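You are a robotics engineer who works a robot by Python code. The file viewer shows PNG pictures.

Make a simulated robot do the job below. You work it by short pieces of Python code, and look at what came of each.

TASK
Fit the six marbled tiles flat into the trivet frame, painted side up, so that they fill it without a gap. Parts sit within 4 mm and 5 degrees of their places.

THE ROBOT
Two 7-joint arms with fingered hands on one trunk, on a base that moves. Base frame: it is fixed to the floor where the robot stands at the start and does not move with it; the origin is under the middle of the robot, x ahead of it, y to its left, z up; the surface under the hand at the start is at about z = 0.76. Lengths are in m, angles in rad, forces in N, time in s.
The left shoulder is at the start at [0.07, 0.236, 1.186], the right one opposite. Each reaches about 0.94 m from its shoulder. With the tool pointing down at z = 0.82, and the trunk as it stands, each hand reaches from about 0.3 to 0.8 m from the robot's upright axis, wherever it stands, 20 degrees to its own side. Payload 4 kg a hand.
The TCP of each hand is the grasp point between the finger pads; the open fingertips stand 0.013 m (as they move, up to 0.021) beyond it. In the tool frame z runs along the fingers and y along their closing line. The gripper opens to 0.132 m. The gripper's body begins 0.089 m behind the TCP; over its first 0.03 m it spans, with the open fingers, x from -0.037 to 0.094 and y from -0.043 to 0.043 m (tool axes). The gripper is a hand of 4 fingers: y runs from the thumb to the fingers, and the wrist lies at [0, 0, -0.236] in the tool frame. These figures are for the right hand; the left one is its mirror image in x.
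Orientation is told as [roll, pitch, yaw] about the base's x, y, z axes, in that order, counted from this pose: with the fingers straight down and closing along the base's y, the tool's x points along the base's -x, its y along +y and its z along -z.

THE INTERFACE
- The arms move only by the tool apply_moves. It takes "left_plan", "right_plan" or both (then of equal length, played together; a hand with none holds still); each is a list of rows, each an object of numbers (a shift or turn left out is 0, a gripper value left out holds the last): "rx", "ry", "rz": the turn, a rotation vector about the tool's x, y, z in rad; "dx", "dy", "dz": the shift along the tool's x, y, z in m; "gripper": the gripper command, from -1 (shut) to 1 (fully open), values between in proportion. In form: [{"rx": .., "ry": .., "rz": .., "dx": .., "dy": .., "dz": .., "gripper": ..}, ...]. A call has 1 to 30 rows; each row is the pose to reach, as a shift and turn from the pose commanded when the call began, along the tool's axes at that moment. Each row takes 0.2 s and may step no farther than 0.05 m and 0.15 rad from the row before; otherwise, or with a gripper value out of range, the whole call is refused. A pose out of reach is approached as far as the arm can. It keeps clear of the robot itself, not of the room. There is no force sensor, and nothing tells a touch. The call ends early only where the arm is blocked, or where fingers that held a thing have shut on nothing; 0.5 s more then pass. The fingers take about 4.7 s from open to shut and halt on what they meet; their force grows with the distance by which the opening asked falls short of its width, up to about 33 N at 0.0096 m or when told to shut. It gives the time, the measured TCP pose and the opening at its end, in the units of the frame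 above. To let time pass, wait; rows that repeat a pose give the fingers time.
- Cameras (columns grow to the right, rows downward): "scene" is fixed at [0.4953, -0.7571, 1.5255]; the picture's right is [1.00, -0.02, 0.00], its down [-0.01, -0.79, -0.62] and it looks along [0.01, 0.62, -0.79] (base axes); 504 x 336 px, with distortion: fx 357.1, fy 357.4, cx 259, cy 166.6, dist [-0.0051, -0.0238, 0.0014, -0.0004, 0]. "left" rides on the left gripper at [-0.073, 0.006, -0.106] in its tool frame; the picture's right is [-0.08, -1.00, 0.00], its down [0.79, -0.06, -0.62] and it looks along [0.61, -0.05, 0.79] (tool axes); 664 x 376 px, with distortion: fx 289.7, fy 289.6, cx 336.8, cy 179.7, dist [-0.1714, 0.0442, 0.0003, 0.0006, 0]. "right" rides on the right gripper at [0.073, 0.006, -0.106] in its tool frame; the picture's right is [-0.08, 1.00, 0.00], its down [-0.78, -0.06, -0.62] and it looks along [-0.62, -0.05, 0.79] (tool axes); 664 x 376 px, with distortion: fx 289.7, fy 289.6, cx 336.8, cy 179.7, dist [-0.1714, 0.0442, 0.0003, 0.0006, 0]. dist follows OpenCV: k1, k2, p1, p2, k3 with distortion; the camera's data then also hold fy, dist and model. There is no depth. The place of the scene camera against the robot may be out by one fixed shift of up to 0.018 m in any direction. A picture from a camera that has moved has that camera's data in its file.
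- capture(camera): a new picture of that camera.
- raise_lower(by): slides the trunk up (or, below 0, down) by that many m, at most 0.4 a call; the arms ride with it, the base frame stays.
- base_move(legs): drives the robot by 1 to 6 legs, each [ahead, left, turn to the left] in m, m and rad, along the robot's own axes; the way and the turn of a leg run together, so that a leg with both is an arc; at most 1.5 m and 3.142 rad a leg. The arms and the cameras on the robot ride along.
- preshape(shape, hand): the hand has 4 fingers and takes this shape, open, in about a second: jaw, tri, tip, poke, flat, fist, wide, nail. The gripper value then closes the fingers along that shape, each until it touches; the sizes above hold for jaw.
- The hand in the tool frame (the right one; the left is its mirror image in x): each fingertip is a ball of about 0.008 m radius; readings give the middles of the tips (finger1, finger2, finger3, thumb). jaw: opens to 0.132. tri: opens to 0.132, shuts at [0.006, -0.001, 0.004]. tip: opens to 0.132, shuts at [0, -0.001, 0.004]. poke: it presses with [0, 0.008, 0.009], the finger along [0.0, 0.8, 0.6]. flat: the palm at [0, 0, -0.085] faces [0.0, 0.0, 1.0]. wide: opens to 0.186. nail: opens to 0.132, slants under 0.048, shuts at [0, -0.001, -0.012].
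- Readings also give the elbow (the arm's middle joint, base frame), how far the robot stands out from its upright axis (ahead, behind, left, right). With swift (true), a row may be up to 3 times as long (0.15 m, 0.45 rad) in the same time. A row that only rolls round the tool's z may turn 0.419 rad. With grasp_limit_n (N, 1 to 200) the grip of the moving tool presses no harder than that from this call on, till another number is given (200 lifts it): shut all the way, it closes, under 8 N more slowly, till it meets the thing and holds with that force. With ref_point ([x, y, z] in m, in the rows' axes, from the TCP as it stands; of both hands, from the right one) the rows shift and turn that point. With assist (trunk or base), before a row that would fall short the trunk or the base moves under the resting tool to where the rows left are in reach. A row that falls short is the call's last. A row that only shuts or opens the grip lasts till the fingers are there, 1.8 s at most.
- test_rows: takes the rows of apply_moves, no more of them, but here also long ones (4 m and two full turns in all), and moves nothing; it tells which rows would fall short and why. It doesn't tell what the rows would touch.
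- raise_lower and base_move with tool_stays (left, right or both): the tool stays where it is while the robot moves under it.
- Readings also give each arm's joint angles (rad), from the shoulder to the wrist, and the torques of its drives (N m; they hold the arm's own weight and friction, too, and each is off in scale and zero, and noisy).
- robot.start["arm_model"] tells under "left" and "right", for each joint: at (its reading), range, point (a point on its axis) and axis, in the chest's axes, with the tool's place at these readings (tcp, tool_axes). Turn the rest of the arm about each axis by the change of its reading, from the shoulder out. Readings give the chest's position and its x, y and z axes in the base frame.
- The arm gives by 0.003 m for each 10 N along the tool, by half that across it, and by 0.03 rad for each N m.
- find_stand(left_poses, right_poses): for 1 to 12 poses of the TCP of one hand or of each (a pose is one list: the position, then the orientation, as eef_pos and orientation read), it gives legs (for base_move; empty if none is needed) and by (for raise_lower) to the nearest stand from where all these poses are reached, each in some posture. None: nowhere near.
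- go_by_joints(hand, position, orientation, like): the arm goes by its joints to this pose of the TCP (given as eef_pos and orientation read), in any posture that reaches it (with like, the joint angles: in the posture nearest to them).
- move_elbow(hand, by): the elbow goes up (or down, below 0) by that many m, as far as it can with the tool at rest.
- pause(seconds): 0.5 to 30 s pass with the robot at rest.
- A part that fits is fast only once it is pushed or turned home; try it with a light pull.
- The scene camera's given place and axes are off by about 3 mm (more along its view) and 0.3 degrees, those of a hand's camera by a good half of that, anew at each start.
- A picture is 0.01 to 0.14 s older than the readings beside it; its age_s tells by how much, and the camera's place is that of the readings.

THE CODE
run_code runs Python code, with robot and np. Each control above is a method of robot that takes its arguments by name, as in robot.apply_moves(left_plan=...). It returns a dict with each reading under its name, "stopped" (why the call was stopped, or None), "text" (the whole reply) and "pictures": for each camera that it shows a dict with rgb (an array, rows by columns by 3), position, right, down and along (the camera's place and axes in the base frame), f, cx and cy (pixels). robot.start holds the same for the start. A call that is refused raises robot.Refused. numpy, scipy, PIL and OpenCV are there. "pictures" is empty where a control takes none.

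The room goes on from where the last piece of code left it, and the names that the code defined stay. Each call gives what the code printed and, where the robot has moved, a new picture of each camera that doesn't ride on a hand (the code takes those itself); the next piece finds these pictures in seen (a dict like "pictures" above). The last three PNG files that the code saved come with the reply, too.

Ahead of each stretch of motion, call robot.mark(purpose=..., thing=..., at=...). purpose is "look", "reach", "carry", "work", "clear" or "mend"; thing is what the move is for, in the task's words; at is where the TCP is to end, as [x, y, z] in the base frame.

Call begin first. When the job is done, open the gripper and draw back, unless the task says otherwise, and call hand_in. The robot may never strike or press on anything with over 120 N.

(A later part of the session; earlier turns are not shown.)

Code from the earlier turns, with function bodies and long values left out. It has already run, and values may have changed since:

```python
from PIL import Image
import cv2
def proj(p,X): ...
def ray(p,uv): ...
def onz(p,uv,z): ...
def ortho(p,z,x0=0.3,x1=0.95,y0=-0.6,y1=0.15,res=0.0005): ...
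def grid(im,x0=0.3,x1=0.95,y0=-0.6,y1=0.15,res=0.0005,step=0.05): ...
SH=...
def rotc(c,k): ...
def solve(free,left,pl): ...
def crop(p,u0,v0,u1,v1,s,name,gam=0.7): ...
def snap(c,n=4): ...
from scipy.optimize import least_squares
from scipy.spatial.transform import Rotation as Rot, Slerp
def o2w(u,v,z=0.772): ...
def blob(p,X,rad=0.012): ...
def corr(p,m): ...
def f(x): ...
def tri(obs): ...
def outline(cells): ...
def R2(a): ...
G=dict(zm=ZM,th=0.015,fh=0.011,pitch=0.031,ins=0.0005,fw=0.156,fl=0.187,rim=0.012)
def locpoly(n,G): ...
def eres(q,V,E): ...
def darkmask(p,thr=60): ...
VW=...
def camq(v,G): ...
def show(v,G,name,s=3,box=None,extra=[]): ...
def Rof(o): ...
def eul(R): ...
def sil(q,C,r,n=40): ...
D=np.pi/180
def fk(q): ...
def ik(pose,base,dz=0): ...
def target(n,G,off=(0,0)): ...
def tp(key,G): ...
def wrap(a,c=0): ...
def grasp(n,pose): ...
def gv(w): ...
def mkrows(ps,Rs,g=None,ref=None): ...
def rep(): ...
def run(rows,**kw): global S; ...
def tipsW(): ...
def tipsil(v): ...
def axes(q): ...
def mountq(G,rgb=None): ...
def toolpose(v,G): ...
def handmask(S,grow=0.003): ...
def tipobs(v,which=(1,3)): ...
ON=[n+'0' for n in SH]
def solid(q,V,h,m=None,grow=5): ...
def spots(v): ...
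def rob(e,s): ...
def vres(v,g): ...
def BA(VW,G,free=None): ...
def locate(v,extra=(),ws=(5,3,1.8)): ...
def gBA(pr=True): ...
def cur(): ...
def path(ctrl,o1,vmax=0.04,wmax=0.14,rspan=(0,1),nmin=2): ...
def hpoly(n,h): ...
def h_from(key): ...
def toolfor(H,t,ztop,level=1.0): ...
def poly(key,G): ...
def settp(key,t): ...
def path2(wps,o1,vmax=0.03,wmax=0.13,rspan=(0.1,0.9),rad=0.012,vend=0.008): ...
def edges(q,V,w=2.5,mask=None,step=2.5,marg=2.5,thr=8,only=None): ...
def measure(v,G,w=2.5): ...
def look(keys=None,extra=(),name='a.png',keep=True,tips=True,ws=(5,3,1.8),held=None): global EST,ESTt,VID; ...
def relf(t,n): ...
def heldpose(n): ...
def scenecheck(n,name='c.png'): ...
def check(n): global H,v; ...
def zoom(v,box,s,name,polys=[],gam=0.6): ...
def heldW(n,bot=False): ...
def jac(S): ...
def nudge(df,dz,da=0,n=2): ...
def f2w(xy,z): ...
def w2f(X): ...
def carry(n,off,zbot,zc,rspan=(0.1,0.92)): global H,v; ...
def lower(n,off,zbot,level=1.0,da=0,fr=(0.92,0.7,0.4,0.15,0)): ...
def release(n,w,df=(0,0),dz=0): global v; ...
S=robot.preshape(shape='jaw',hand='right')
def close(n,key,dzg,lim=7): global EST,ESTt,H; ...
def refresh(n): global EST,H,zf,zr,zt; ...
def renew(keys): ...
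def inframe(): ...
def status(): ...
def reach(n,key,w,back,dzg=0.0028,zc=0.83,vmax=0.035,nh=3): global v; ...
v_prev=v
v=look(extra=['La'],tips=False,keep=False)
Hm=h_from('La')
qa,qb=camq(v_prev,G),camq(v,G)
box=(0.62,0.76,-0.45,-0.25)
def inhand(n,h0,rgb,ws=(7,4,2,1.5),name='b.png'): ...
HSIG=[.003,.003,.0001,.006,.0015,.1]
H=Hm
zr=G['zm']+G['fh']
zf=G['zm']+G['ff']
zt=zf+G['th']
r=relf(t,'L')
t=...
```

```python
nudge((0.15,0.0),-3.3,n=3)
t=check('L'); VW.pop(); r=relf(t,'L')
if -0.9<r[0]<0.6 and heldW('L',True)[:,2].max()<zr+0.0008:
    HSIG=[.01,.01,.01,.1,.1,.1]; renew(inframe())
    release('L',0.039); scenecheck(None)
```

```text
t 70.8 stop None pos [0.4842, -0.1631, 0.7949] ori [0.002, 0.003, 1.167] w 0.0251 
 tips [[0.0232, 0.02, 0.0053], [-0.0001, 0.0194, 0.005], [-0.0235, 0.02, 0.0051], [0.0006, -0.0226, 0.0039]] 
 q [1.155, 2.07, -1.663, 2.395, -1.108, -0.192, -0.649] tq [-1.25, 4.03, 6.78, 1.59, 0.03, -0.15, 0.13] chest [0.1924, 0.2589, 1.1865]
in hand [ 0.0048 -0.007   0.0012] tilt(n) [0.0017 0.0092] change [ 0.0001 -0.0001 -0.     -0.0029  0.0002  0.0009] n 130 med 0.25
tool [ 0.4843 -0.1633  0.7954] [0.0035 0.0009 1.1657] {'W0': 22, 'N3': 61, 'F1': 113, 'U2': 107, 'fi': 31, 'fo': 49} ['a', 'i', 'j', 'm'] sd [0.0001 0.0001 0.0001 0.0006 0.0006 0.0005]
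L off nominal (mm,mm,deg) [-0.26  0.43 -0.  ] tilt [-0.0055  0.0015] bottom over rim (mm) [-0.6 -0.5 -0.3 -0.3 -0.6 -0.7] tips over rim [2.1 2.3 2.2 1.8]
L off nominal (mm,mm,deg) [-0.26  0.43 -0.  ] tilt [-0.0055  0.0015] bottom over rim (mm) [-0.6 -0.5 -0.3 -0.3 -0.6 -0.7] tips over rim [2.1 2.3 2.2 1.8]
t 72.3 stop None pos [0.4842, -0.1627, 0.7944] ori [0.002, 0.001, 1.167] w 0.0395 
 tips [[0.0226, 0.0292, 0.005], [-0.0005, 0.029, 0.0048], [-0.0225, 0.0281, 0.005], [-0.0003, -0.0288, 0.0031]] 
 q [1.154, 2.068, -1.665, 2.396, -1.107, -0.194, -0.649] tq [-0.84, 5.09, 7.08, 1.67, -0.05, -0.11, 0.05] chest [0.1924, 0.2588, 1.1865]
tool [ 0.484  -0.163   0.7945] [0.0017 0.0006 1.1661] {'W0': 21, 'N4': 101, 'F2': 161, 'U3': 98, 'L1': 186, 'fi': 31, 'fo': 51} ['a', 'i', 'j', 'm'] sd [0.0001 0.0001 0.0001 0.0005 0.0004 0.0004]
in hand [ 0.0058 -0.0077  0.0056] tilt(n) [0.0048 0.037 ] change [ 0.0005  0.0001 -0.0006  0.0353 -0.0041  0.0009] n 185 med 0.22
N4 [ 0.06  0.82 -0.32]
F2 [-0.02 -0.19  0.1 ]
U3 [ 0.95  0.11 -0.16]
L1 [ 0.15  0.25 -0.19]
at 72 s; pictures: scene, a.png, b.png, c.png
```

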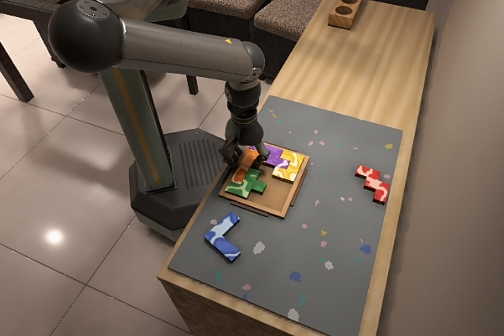

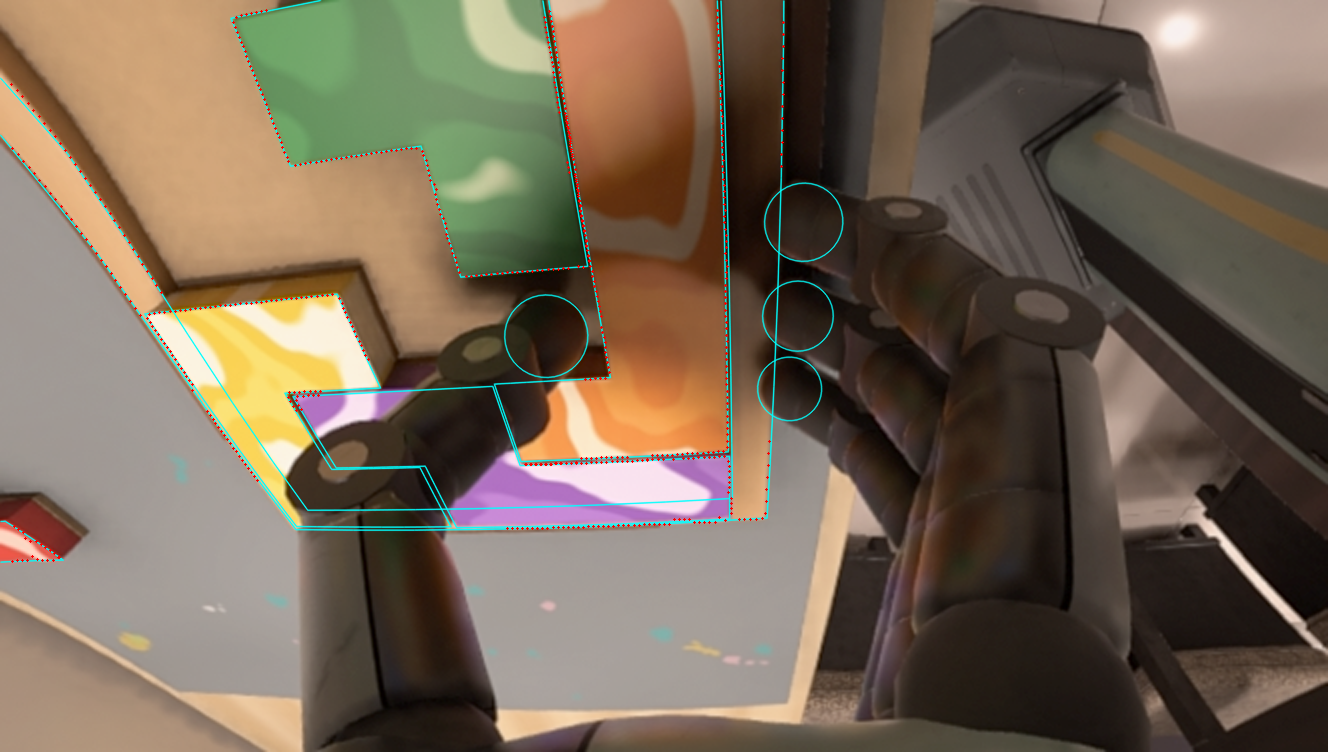

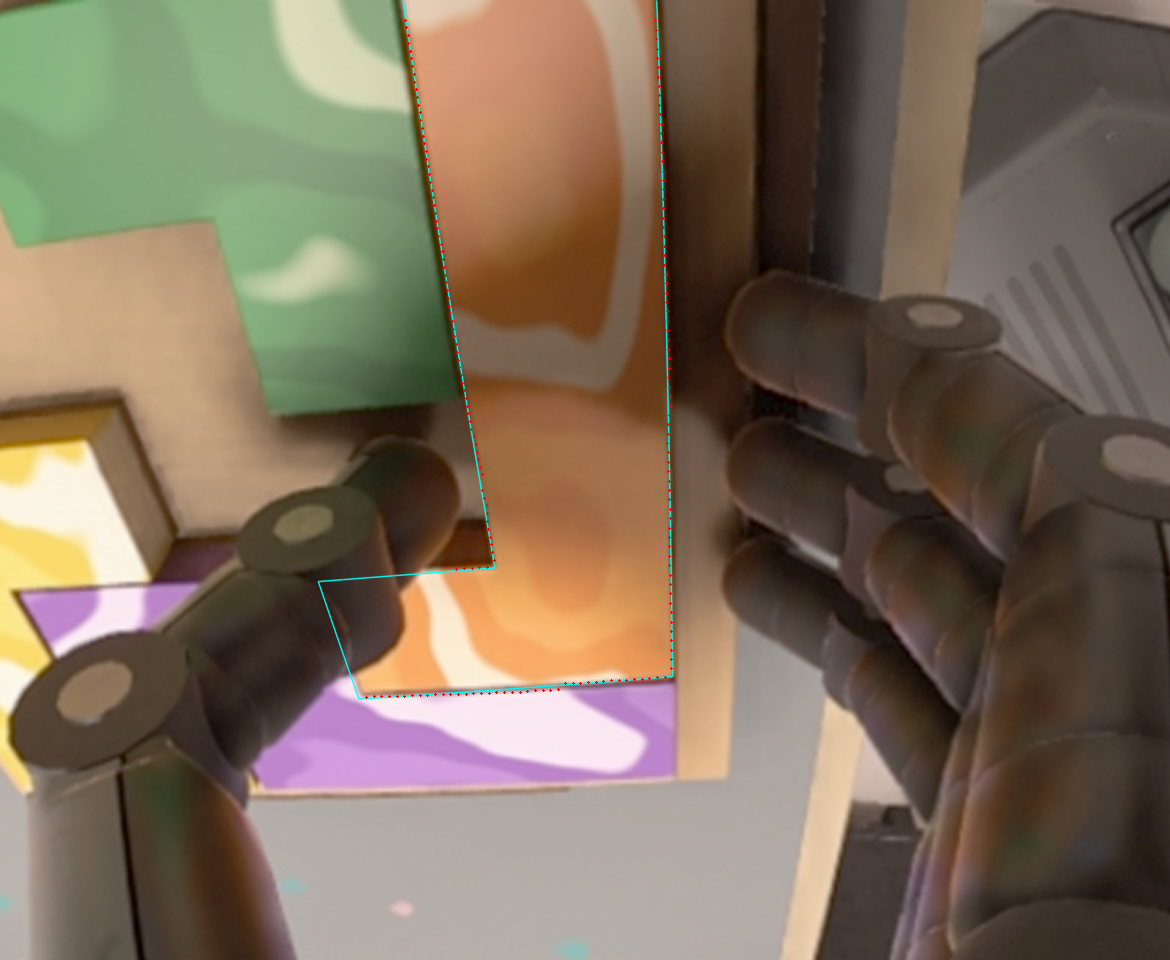

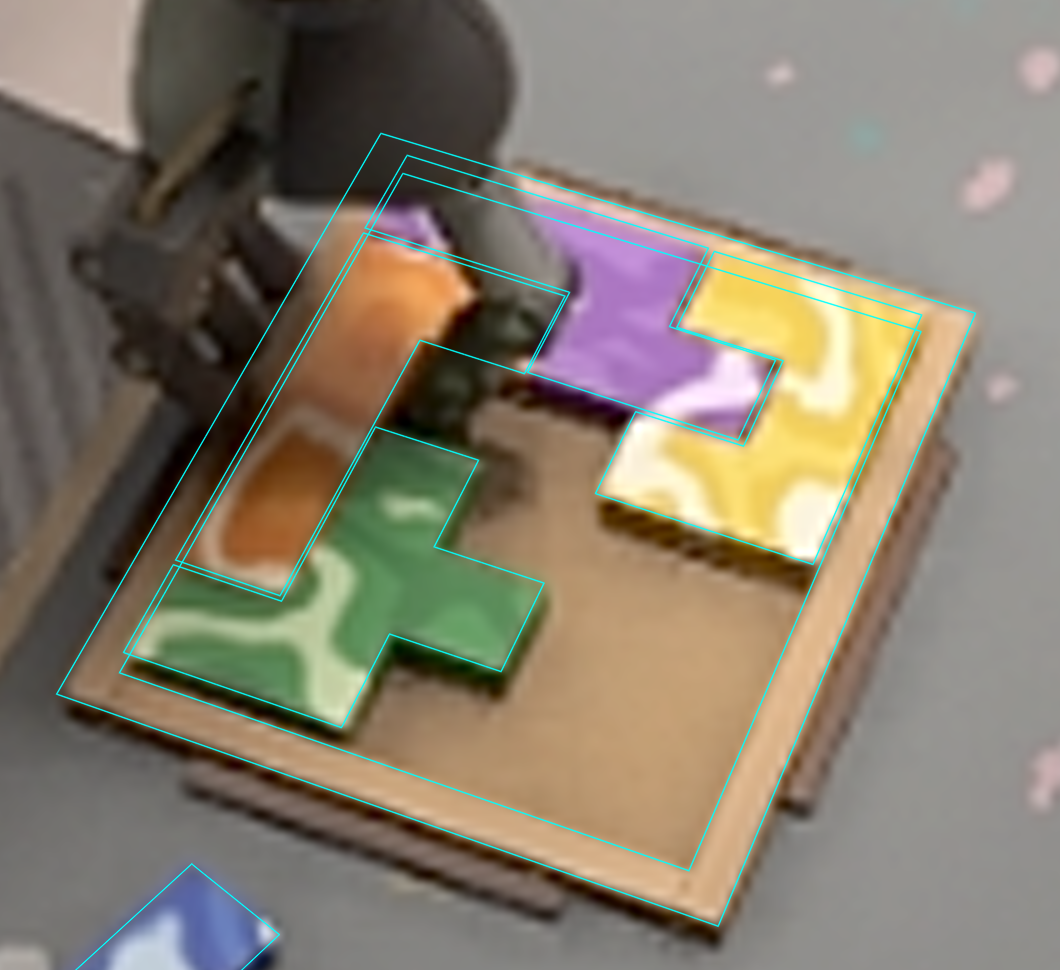

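```python
VW.pop()
for k2,k1 in (('N4','N3'),('F2','F1'),('U3','U2')): ON[ON.index(k2)]=k1
def measure(v,G,w=2.5):
    q=camq(v,G); v['E']={}; tiles=[k for k in v['keys'] if k[0] in SH]; inf=lambda k:k[1] in '123456789'
    occ={k:solid(q,poly(k,G),[0,0,-0.007 if inf(k) else -0.003],None,2 if v['c']!='scene' else 1) for k in tiles}
    for k in v['keys']:
        m=v['mask'] if v['mask'] is not None else np.zeros(q['rgb'].shape[:2],bool)
        if k[0]=='f':
            for t in tiles: m=m|occ[t]
        V=poly(k,G); E=edges(q,V,w,m,thr=5)
        if k[0] in SH and inf(k) and len(E):   # drop edges shared with a neighbour
            i=E[:,0].astype(int); X=V[i]+(V[(i+1)%len(V)]-V[i])*E[:,1:2]; keep=np.ones(len(E),bool)
            for t in tiles:
                if t!=k and inf(t):
                    c=(poly(t,G)[:,:2]*1000).astype(np.float32)
                    keep&=np.array([cv2.pointPolygonTest(c,(float(x[0]*1000),float(x[1]*1000)),True)<-3.5 for x in X])
            E=E[keep]
        v['E'][k]=E
reach('V','V0',0.042,(0,0),dzg=0.003)
```

```text
[ 0.4283 -0.3551  0.8202]
11 every row is in reach
right fingertips at the last pose, as now bent (base frame): [[0.392, -0.353, 0.781], [0.407, -0.336, 0.781], [0.424, -0.32, 0.781], [0.45, -0.376, 0.782]]
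t 75.0 stop None pos [0.4282, -0.3551, 0.7863] ori [0.005, 0.008, 0.821] w 0.0415 
 tips [[0.0226, 0.0292, 0.005], [-0.0005, 0.029, 0.0048], [-0.0227, 0.0297, 0.0046], [0.0, -0.0315, 0.0038]] 
 q [1.216, 2.271, -1.812, 1.892, -1.021, 0.052, -0.967] tq [-5.66, 5.01, 8.82, -0.38, -0.18, -0.19, 0.12] chest [0.193, 0.259, 1.1852]
tool [ 0.4278 -0.3564  0.7863] [0.0037 0.009  0.8234] {'V0': 231, 'F1': 64, 'fi': 87, 'fo': 68} ['f', 'k', 'l'] sd [0.0001 0.0001 0.0001 0.0006 0.0006 0.0005]
[ 0.4278 -0.3549  0.8208] 0.7861877240113485
at 75 s; pictures: scene, a.png
```

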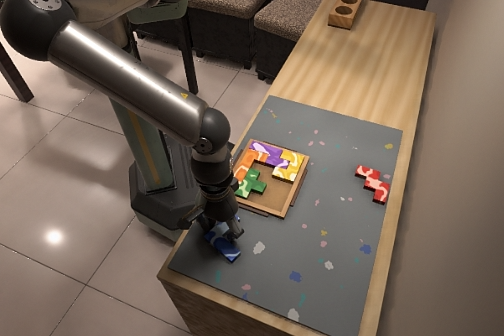

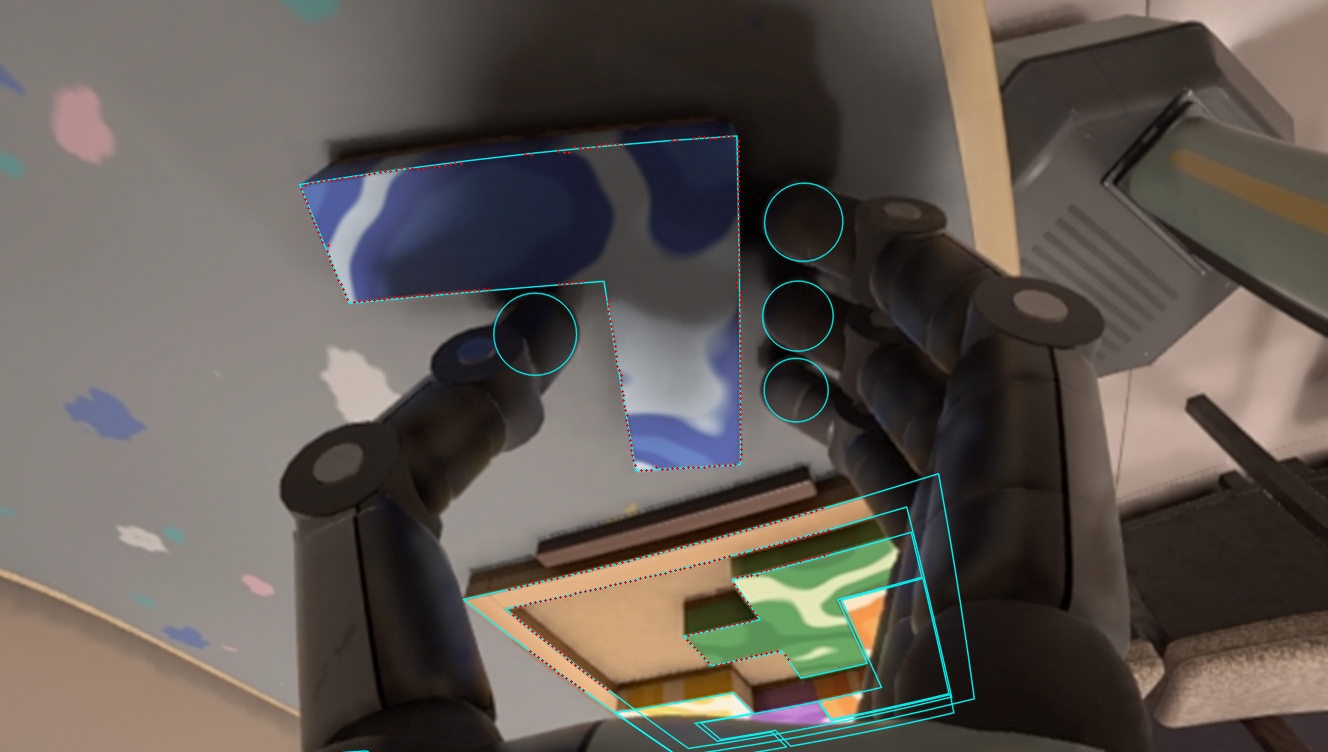

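```python
close('V','V0',0.0014,lim=7.5)
if 0.021<S['right_grip_width']<0.029 and np.abs(H[1][:2,2]).max()<0.03 and H[0][2]<0.0025:
    carry('V',(0.0005,-0.0004),zt+0.004,0.816,rspan=(0.12,0.93))
```

```text
t 76.7 stop None pos [0.428, -0.3561, 0.7851] ori [0.002, -0.004, 0.817] w 0.0246 
 tips [[0.0228, 0.0216, 0.005], [0.0004, 0.0203, 0.005], [-0.0229, 0.0209, 0.0048], [0.0001, -0.0224, 0.0033]] 
 q [1.223, 2.279, -1.819, 1.894, -1.009, 0.061, -0.97] tq [-5.99, 4.79, 8.41, -0.58, -0.11, -0.02, 0.07] chest [0.193, 0.2591, 1.1852]
in hand [ 0.0107 -0.0178  0.0015] tilt(n) [-0.0128  0.0076] change [ 0.0002  0.0002  0.0001  0.0076  0.0128 -0.0039] n 197 med 0.25
[ 0.534  -0.2823  0.8084] [ 0.     -0.      2.7284]
18 every row is in reach
right fingertips at the last pose, as now bent (base frame): [[0.548, -0.311, 0.804], [0.527, -0.302, 0.804], [0.506, -0.292, 0.804], [0.544, -0.262, 0.805]]
t 80.8 stop None pos [0.5363, -0.2816, 0.8095] ori [-0.004, -0.001, 2.72] w 0.0241 
 tips [[0.0228, 0.0216, 0.005], [0.0004, 0.0203, 0.005], [-0.0229, 0.0209, 0.0048], [0.0001, -0.0224, 0.0033]] 
 q [0.939, 2.066, -1.475, 2.007, -1.023, 0.07, -2.498] tq [1.05, 8.82, 8.28, -0.5, -0.02, -0.19, 0.12] chest [0.1934, 0.258, 1.1846]
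in hand [ 0.0107 -0.0182  0.0017] tilt(n) [-0.0133  0.0004] change [-0.     -0.0004  0.0002 -0.0072  0.0005 -0.0014] n 198 med 0.25
tool [ 0.5348 -0.2827  0.8089] [-0.0021 -0.0026  2.7189] {'N3': 34, 'F1': 20, 'U2': 112, 'L1': 26, 'fi': 46, 'fo': 115} ['a', 'i'] sd [0.0002 0.0002 0.0001 0.0009 0.0008 0.0005]
V off nominal (mm,mm,deg) [ 1.53 -0.15 -0.46] tilt [-0.0108  0.0021] bottom over rim (mm) [12.8 13.  12.7 12.5 11.9 11.8] tips over rim [15.6 15.7 16.  16. ]
at 81 s; pictures: scene, b.png, a.png
```

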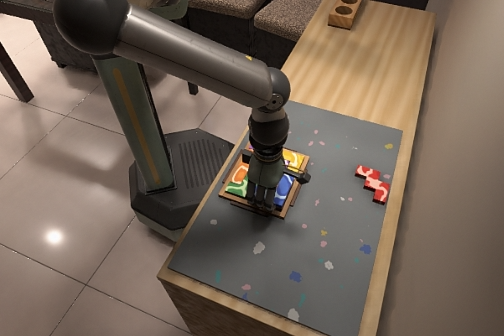

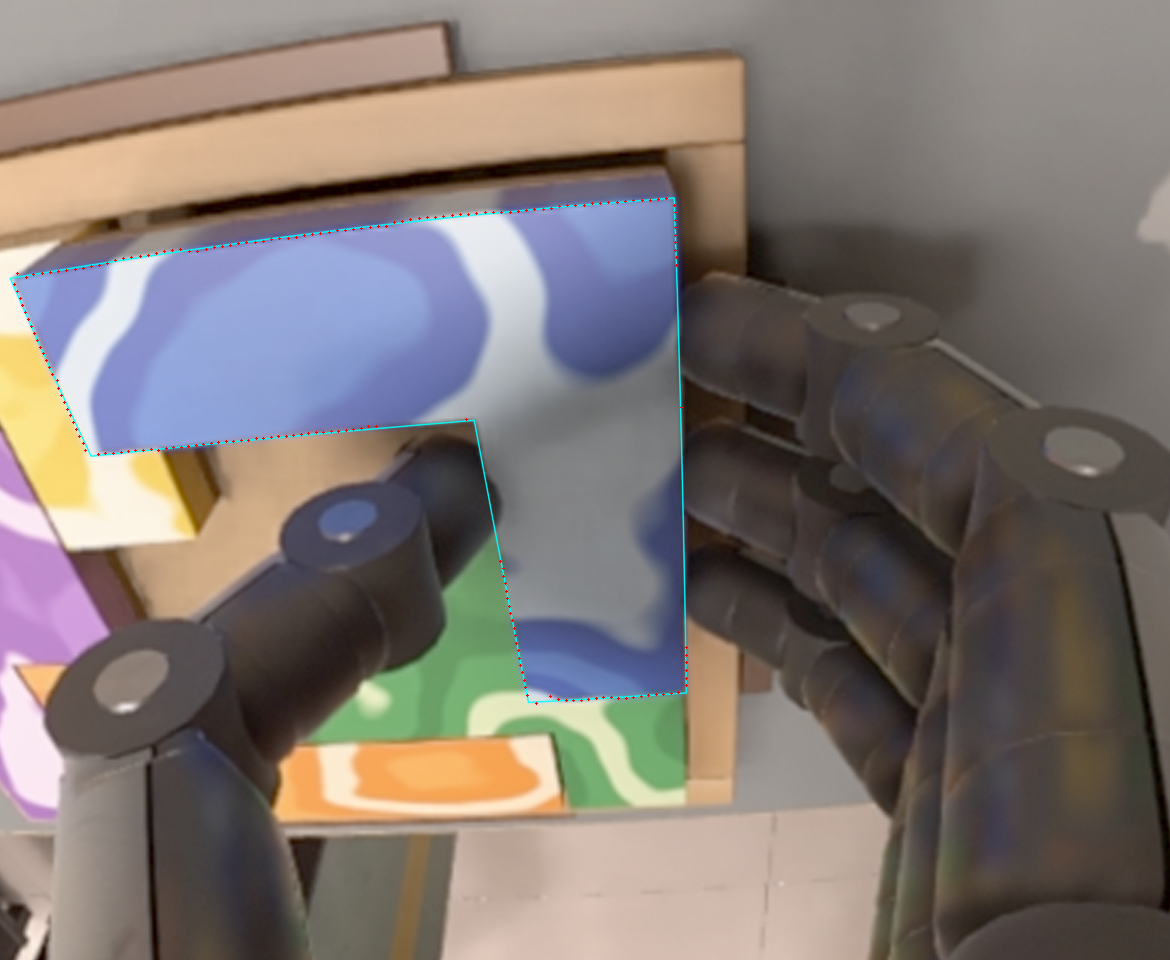

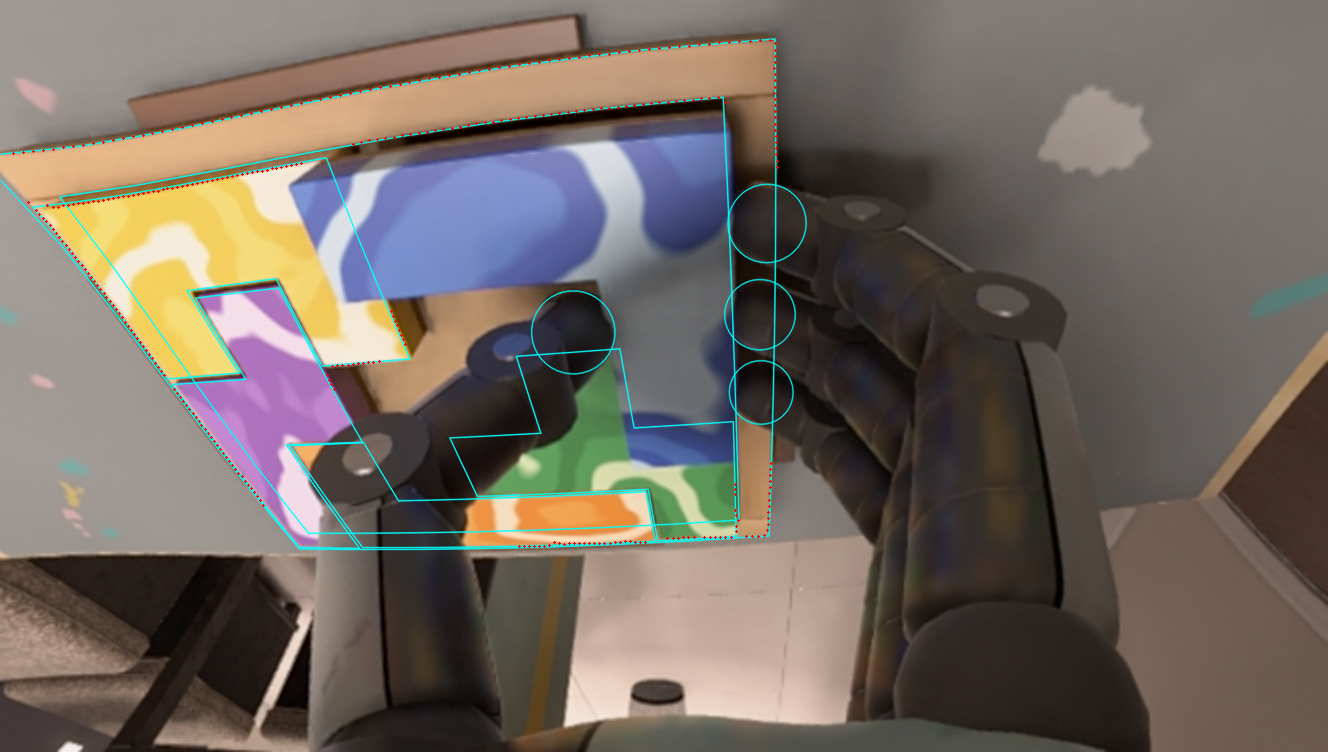

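```python
lower('V',(0.0006,-0.0005),zr+0.0015,fr=(0.9,0.75,0.5,0.2,0),level=0.6)
t=check('V'); VW.pop();
```

```text
delta [-0.0009 -0.0001 -0.0109] [ 0.0024 -0.0054  0.0081]
t 82.0 stop None pos [0.5341, -0.283, 0.7986] ori [-0.003, -0.001, 2.727] w 0.0241 
 tips [[0.0228, 0.0216, 0.005], [0.0004, 0.0203, 0.005], [-0.0229, 0.0209, 0.0048], [0.0001, -0.0224, 0.0033]] 
 q [0.932, 2.051, -1.501, 1.995, -0.991, 0.059, -2.51] tq [0.21, 8.48, 8.4, -0.45, -0.05, -0.22, 0.11] chest [0.1933, 0.2581, 1.1846]
in hand [ 0.0106 -0.0182  0.0017] tilt(n) [-0.0124  0.0014] change [-0.     -0.      0.0001  0.001  -0.0009 -0.0003] n 199 med 0.27
tool [ 0.5334 -0.2832  0.799 ] [-0.0022 -0.003   2.726 ] {'N3': 37, 'F1': 29, 'U2': 115, 'L1': 25, 'fi': 1, 'fo': 110} ['i'] sd [0.0001 0.0001 0.0001 0.0008 0.0006 0.0006]
V off nominal (mm,mm,deg) [ 0.35 -1.1  -0.04] tilt [-0.0101  0.0005] bottom over rim (mm) [2.7 3.  2.7 2.5 2.  1.9] tips over rim [5.7 5.8 6.1 6.1]
at 82 s; pictures: scene, b.png, a.png
```

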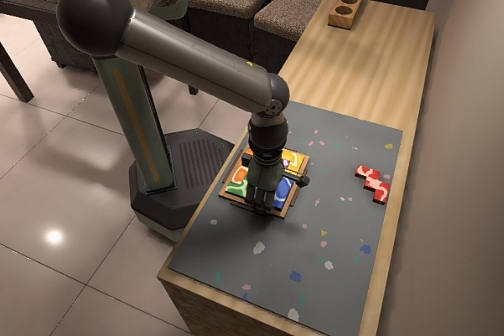

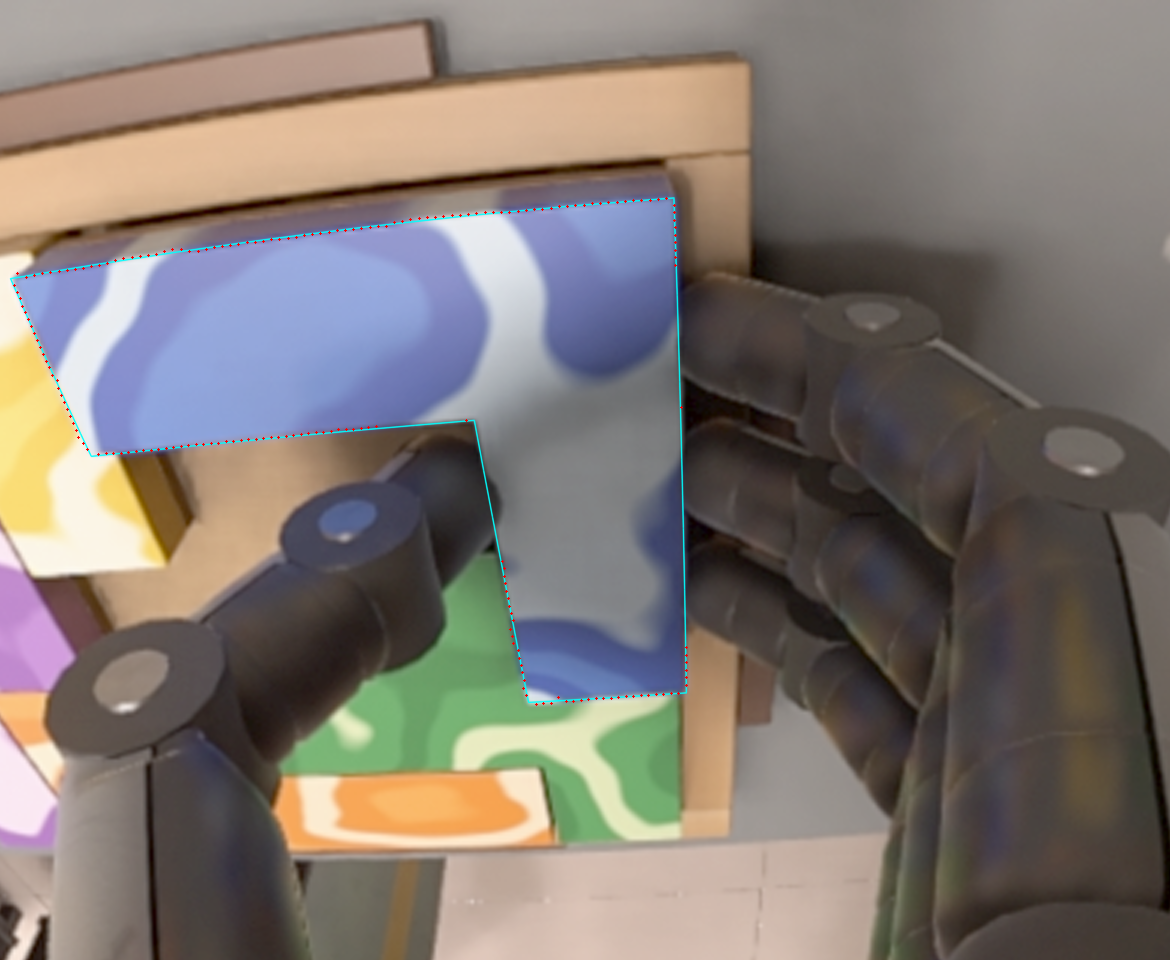

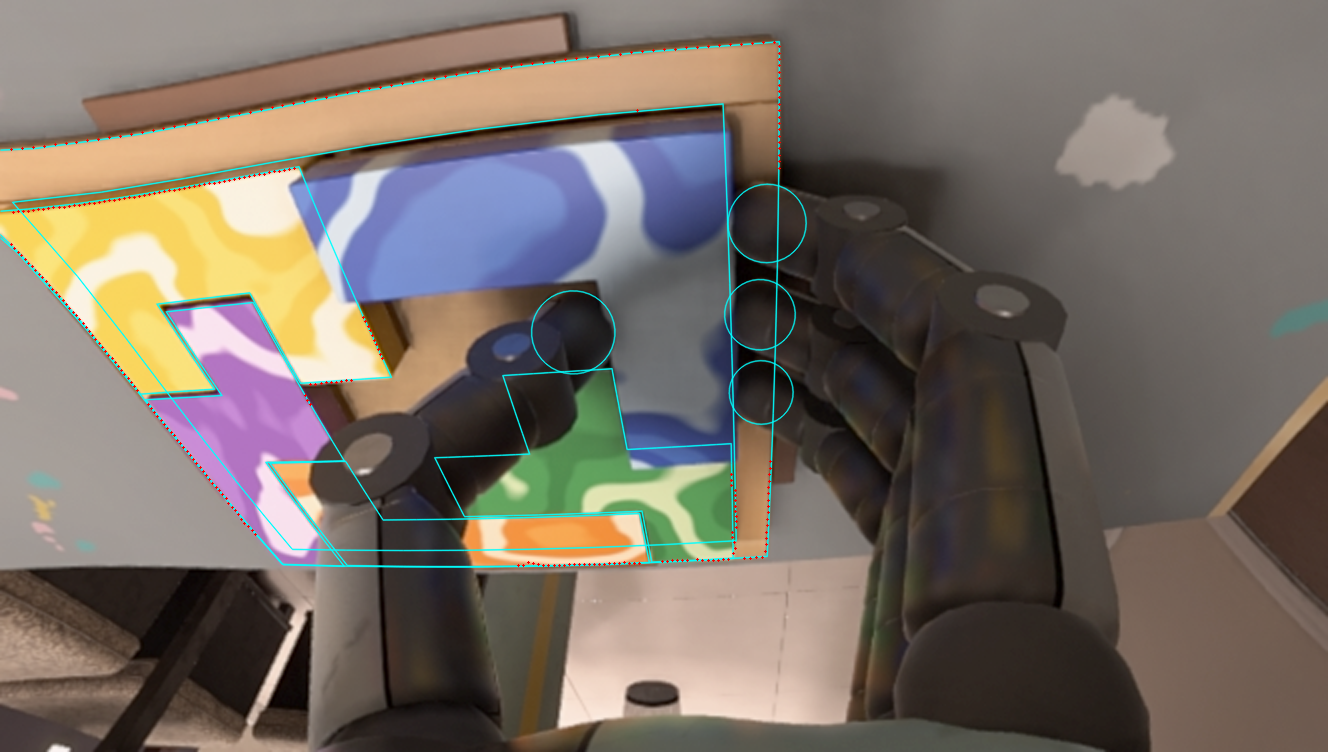

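```python
nudge((0.2,0.8),-4.2,n=4)
t=check('V'); VW.pop(); r=relf(t,'V')
if r[0]<1.1 and r[1]>-1.05 and heldW('V',True)[:,2].max()<zr-0.0003:
    release('V',0.039); scenecheck(None)
```

```text
t 82.9 stop None pos [0.533, -0.282, 0.7956] ori [-0.003, 0.001, 2.727] w 0.0241 
 tips [[0.0228, 0.0216, 0.005], [0.0004, 0.0203, 0.005], [-0.0229, 0.0209, 0.0048], [0.0001, -0.0224, 0.0033]] 
 q [0.93, 2.042, -1.506, 1.991, -0.984, 0.052, -2.506] tq [-0.35, 7.5, 7.49, -0.06, 0.08, -0.07, 0.12] chest [0.193, 0.2584, 1.1847]
in hand [ 0.0106 -0.0183  0.0019] tilt(n) [-0.01    0.0041] change [-0.0001 -0.0001  0.0001  0.0027 -0.0024  0.0013] n 202 med 0.28
tool [ 0.5344 -0.2825  0.7957] [-0.0019 -0.0015  2.7258] {'N3': 37, 'F1': 30, 'U2': 109, 'L1': 25, 'fo': 109} ['i'] sd [0.0001 0.0001 0.0001 0.0008 0.0006 0.0005]
V off nominal (mm,mm,deg) [ 0.86  0.04 -0.13] tilt [-0.0102 -0.002 ] bottom over rim (mm) [-0.7 -0.2 -0.5 -0.8 -1.3 -1.5] tips over rim [2.6 2.6 2.8 2.9]
at 83 s; pictures: scene, b.png, a.png
```

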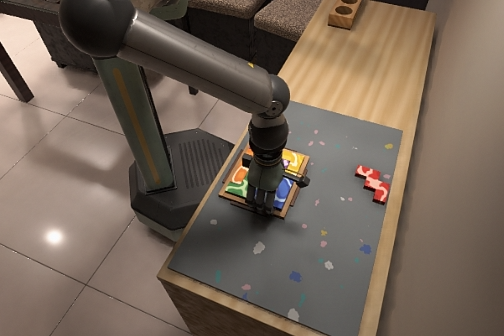

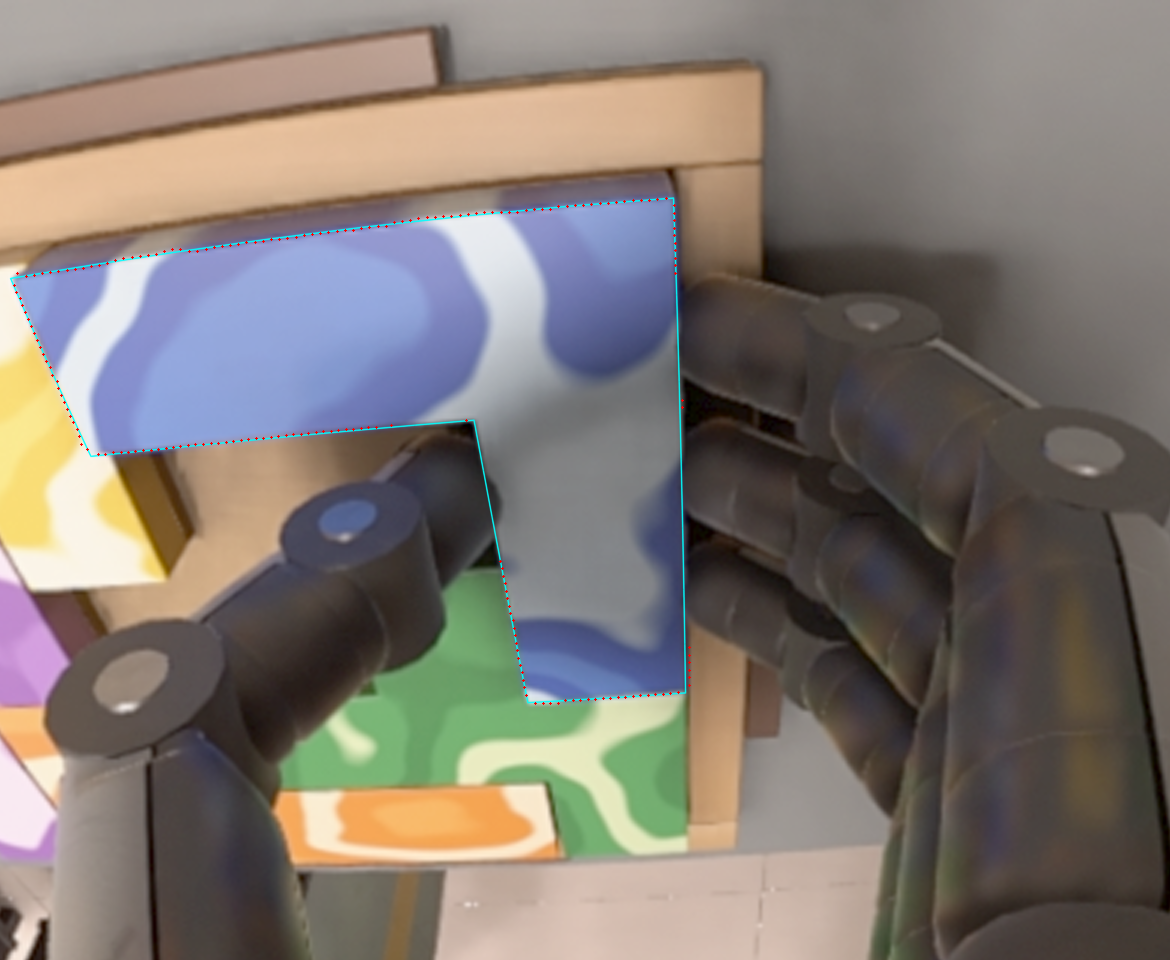

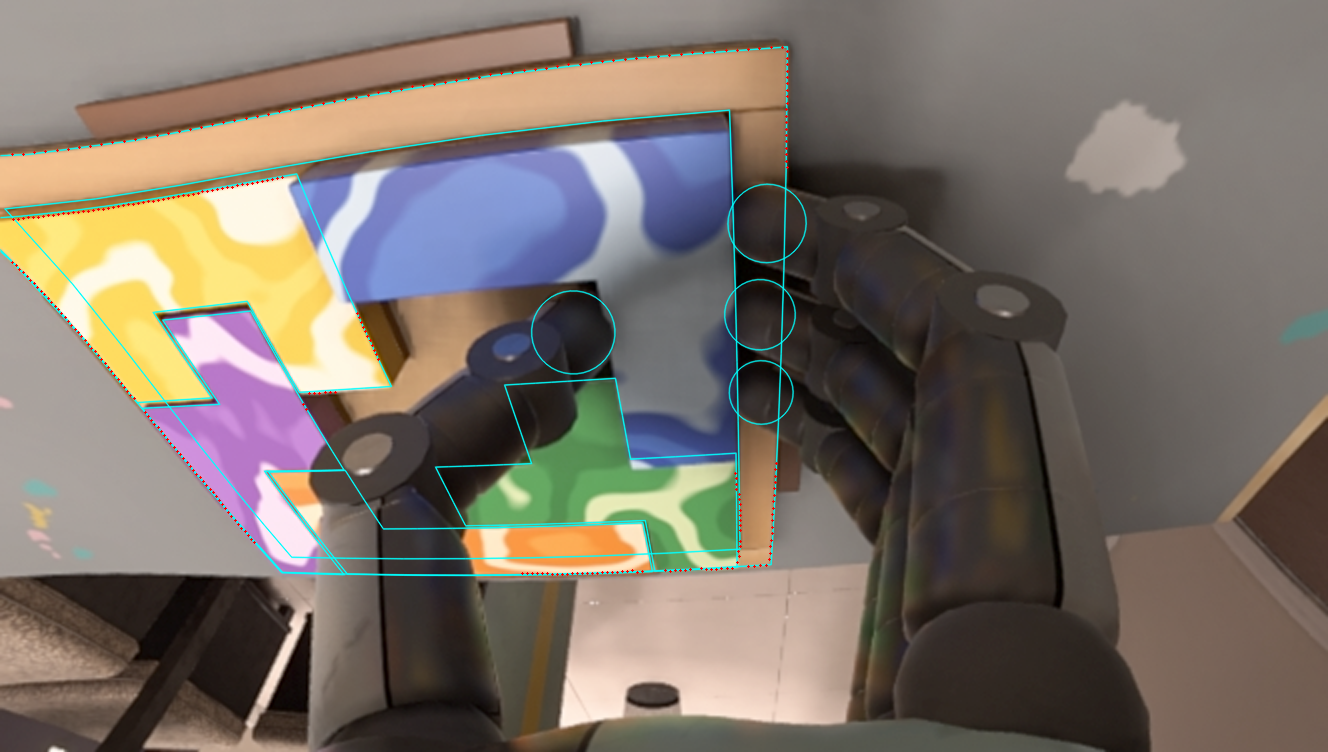

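```python
release('V',0.039,(-0.3,-0.2),0.4); scenecheck(None)
```

```text
V off nominal (mm,mm,deg) [ 0.86  0.04 -0.13] tilt [-0.0102 -0.002 ] bottom over rim (mm) [-0.7 -0.2 -0.5 -0.8 -1.3 -1.5] tips over rim [2.6 2.6 2.8 2.9]
t 84.6 stop None pos [0.5342, -0.2825, 0.7938] ori [-0.003, -0.001, 2.727] w 0.041 
 tips [[0.0226, 0.0302, 0.0046], [0.0004, 0.0298, 0.005], [-0.0231, 0.03, 0.0045], [-0.0006, -0.0289, 0.004]] 
 q [0.93, 2.042, -1.51, 1.991, -0.981, 0.052, -2.506] tq [0.91, 9.01, 8.34, -0.36, -0.07, -0.08, 0.11] chest [0.1933, 0.2581, 1.1845]
tool [ 0.5343 -0.2823  0.7945] [-0.0032 -0.001   2.7278] {'N3': 34, 'F1': 38, 'U2': 105, 'L1': 27, 'V1': 206, 'fi': 103, 'fo': 113} ['i'] sd [0.0001 0.0001 0.0001 0.0007 0.0006 0.0004]
in hand [ 0.0104 -0.0191  0.0052] tilt(n) [-0.0109 -0.0232] change [ 0.0004 -0.0001 -0.0011 -0.0199  0.0098 -0.0043] n 272 med 0.27
N3 [-1.19  0.46 -0.46]
F1 [-0.11 -0.93 -0.12]
U2 [0.67 0.78 0.22]
L1 [0.26 1.18 0.14]
V1 [ 0.12  0.95 -0.06]
at 85 s; pictures: scene, a.png, b.png, c.png
```

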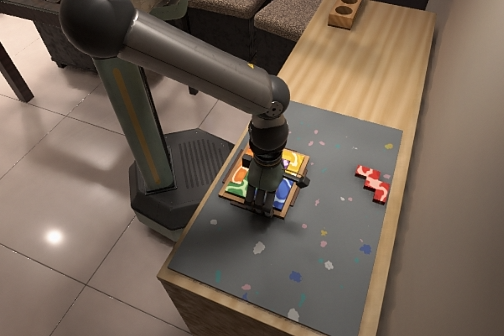

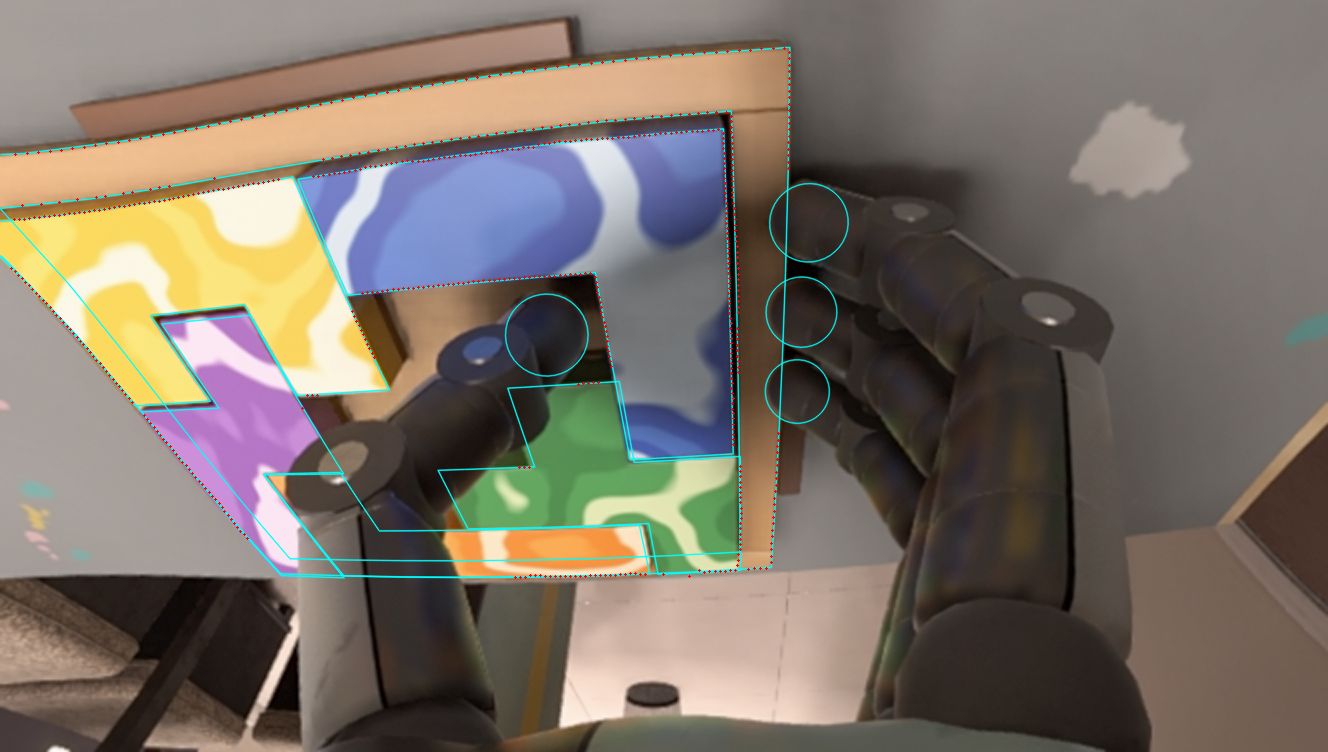

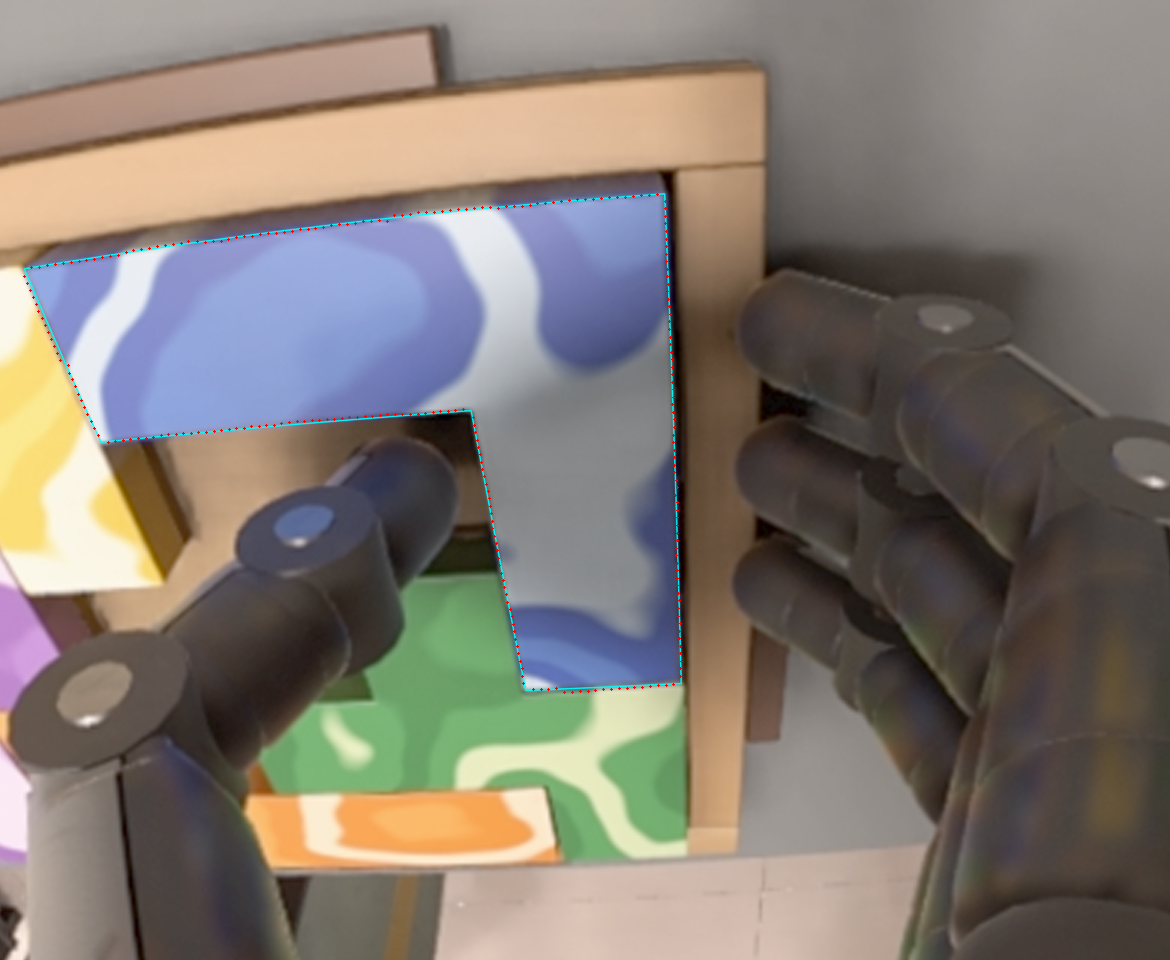

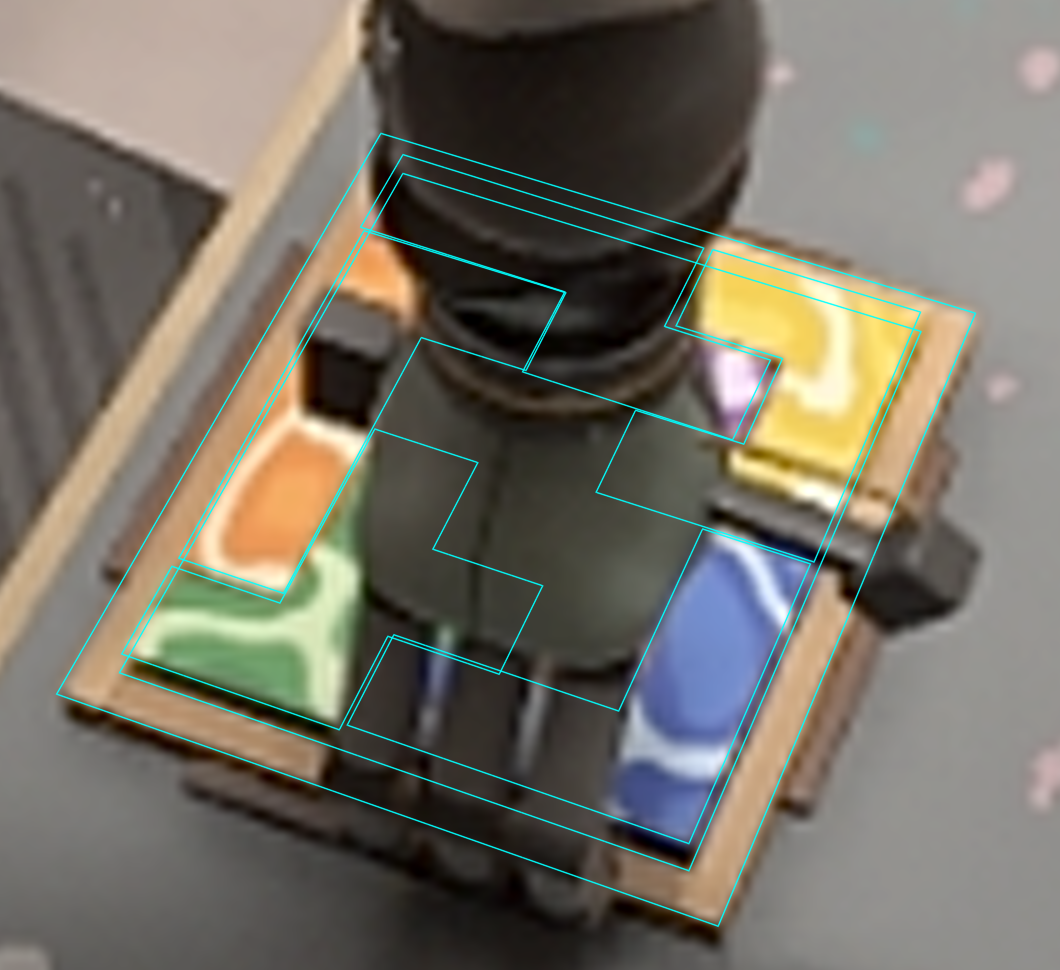

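```python
VW.pop()
settp('N3',target('N',G,(-0.0002,0.00045))+[0,0,-0.5*D]); settp('F1',target('F',G,(0.0002,0.00015))+[0,0,-0.3*D]); settp('U2',target('U',G,(0.0013,0.0003))); settp('L1',target('L',G,(0.0001,0.0004)))
p,R=cur(); th_=R@np.array([0,-0.0295,0.0036]); print(w2f(p+th_)*1000,(p+th_)[2],zt)
W=[f2w([0.0345,-0.0485],zt+0.0022),f2w([0.0365,-0.0512],zt+0.0008),f2w([0.0374,-0.0523],zt+0.0003),f2w([0.038,-0.0530],zt+0.0003)]
W=[w-th_ for w in W]
robot.mark(purpose='work',thing='blue tile',at=list(W[-1]))
run(mkrows(W,[R]*4))
ks=renew(['V1']); settp('V2',target('V',G,(0.001,-0.001)))
v=look(keys=['V2','U2','N3','F1','L1','fi','fo'],extra=ks,tips=False,keep=False); status(); inhand('V',h_from('V2'),v['p']['rgb'],ws=(3,2,1.5));
```

```text
[ 32.1323 -45.4814] 0.7910444691861951 0.7883393292665138
t 86.4 stop None pos [0.5364, -0.2933, 0.7921] ori [-0.005, -0.001, 2.728] w 0.041 
 tips [[0.0232, 0.0282, 0.0046], [0.0001, 0.0278, 0.0044], [-0.0229, 0.0275, 0.0044], [0.0005, -0.0298, 0.0032]] 
 q [0.922, 2.033, -1.515, 1.953, -0.97, 0.068, -2.534] tq [0.41, 9.56, 8.87, -1.54, 0.0, -0.76, 0.15] chest [0.1932, 0.2585, 1.1846]
tool [ 0.5365 -0.2919  0.7915] [-0.0043 -0.0032  2.7277] {'V2': 167, 'U2': 91, 'N3': 34, 'F1': 43, 'L1': 22, 'fi': 15, 'fo': 123} ['i'] sd [0.0001 0.0001 0.0001 0.0008 0.0006 0.0005]
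N3 [-0.2   0.45 -0.5 ]
F1 [ 0.2   0.15 -0.3 ]
U2 [1.3 0.3 0. ]
L1 [0.1 0.4 0. ]
V2 [ 0.91 -1.12 -0.15]
in hand [ 0.0053 -0.0249  0.002 ] tilt(n) [-0.0023 -0.0259] change [ 0.0004 -0.     -0.0012 -0.0216 -0.0009 -0.0062] n 225 med 0.24
at 86 s; pictures: scene, a.png, b.png
```

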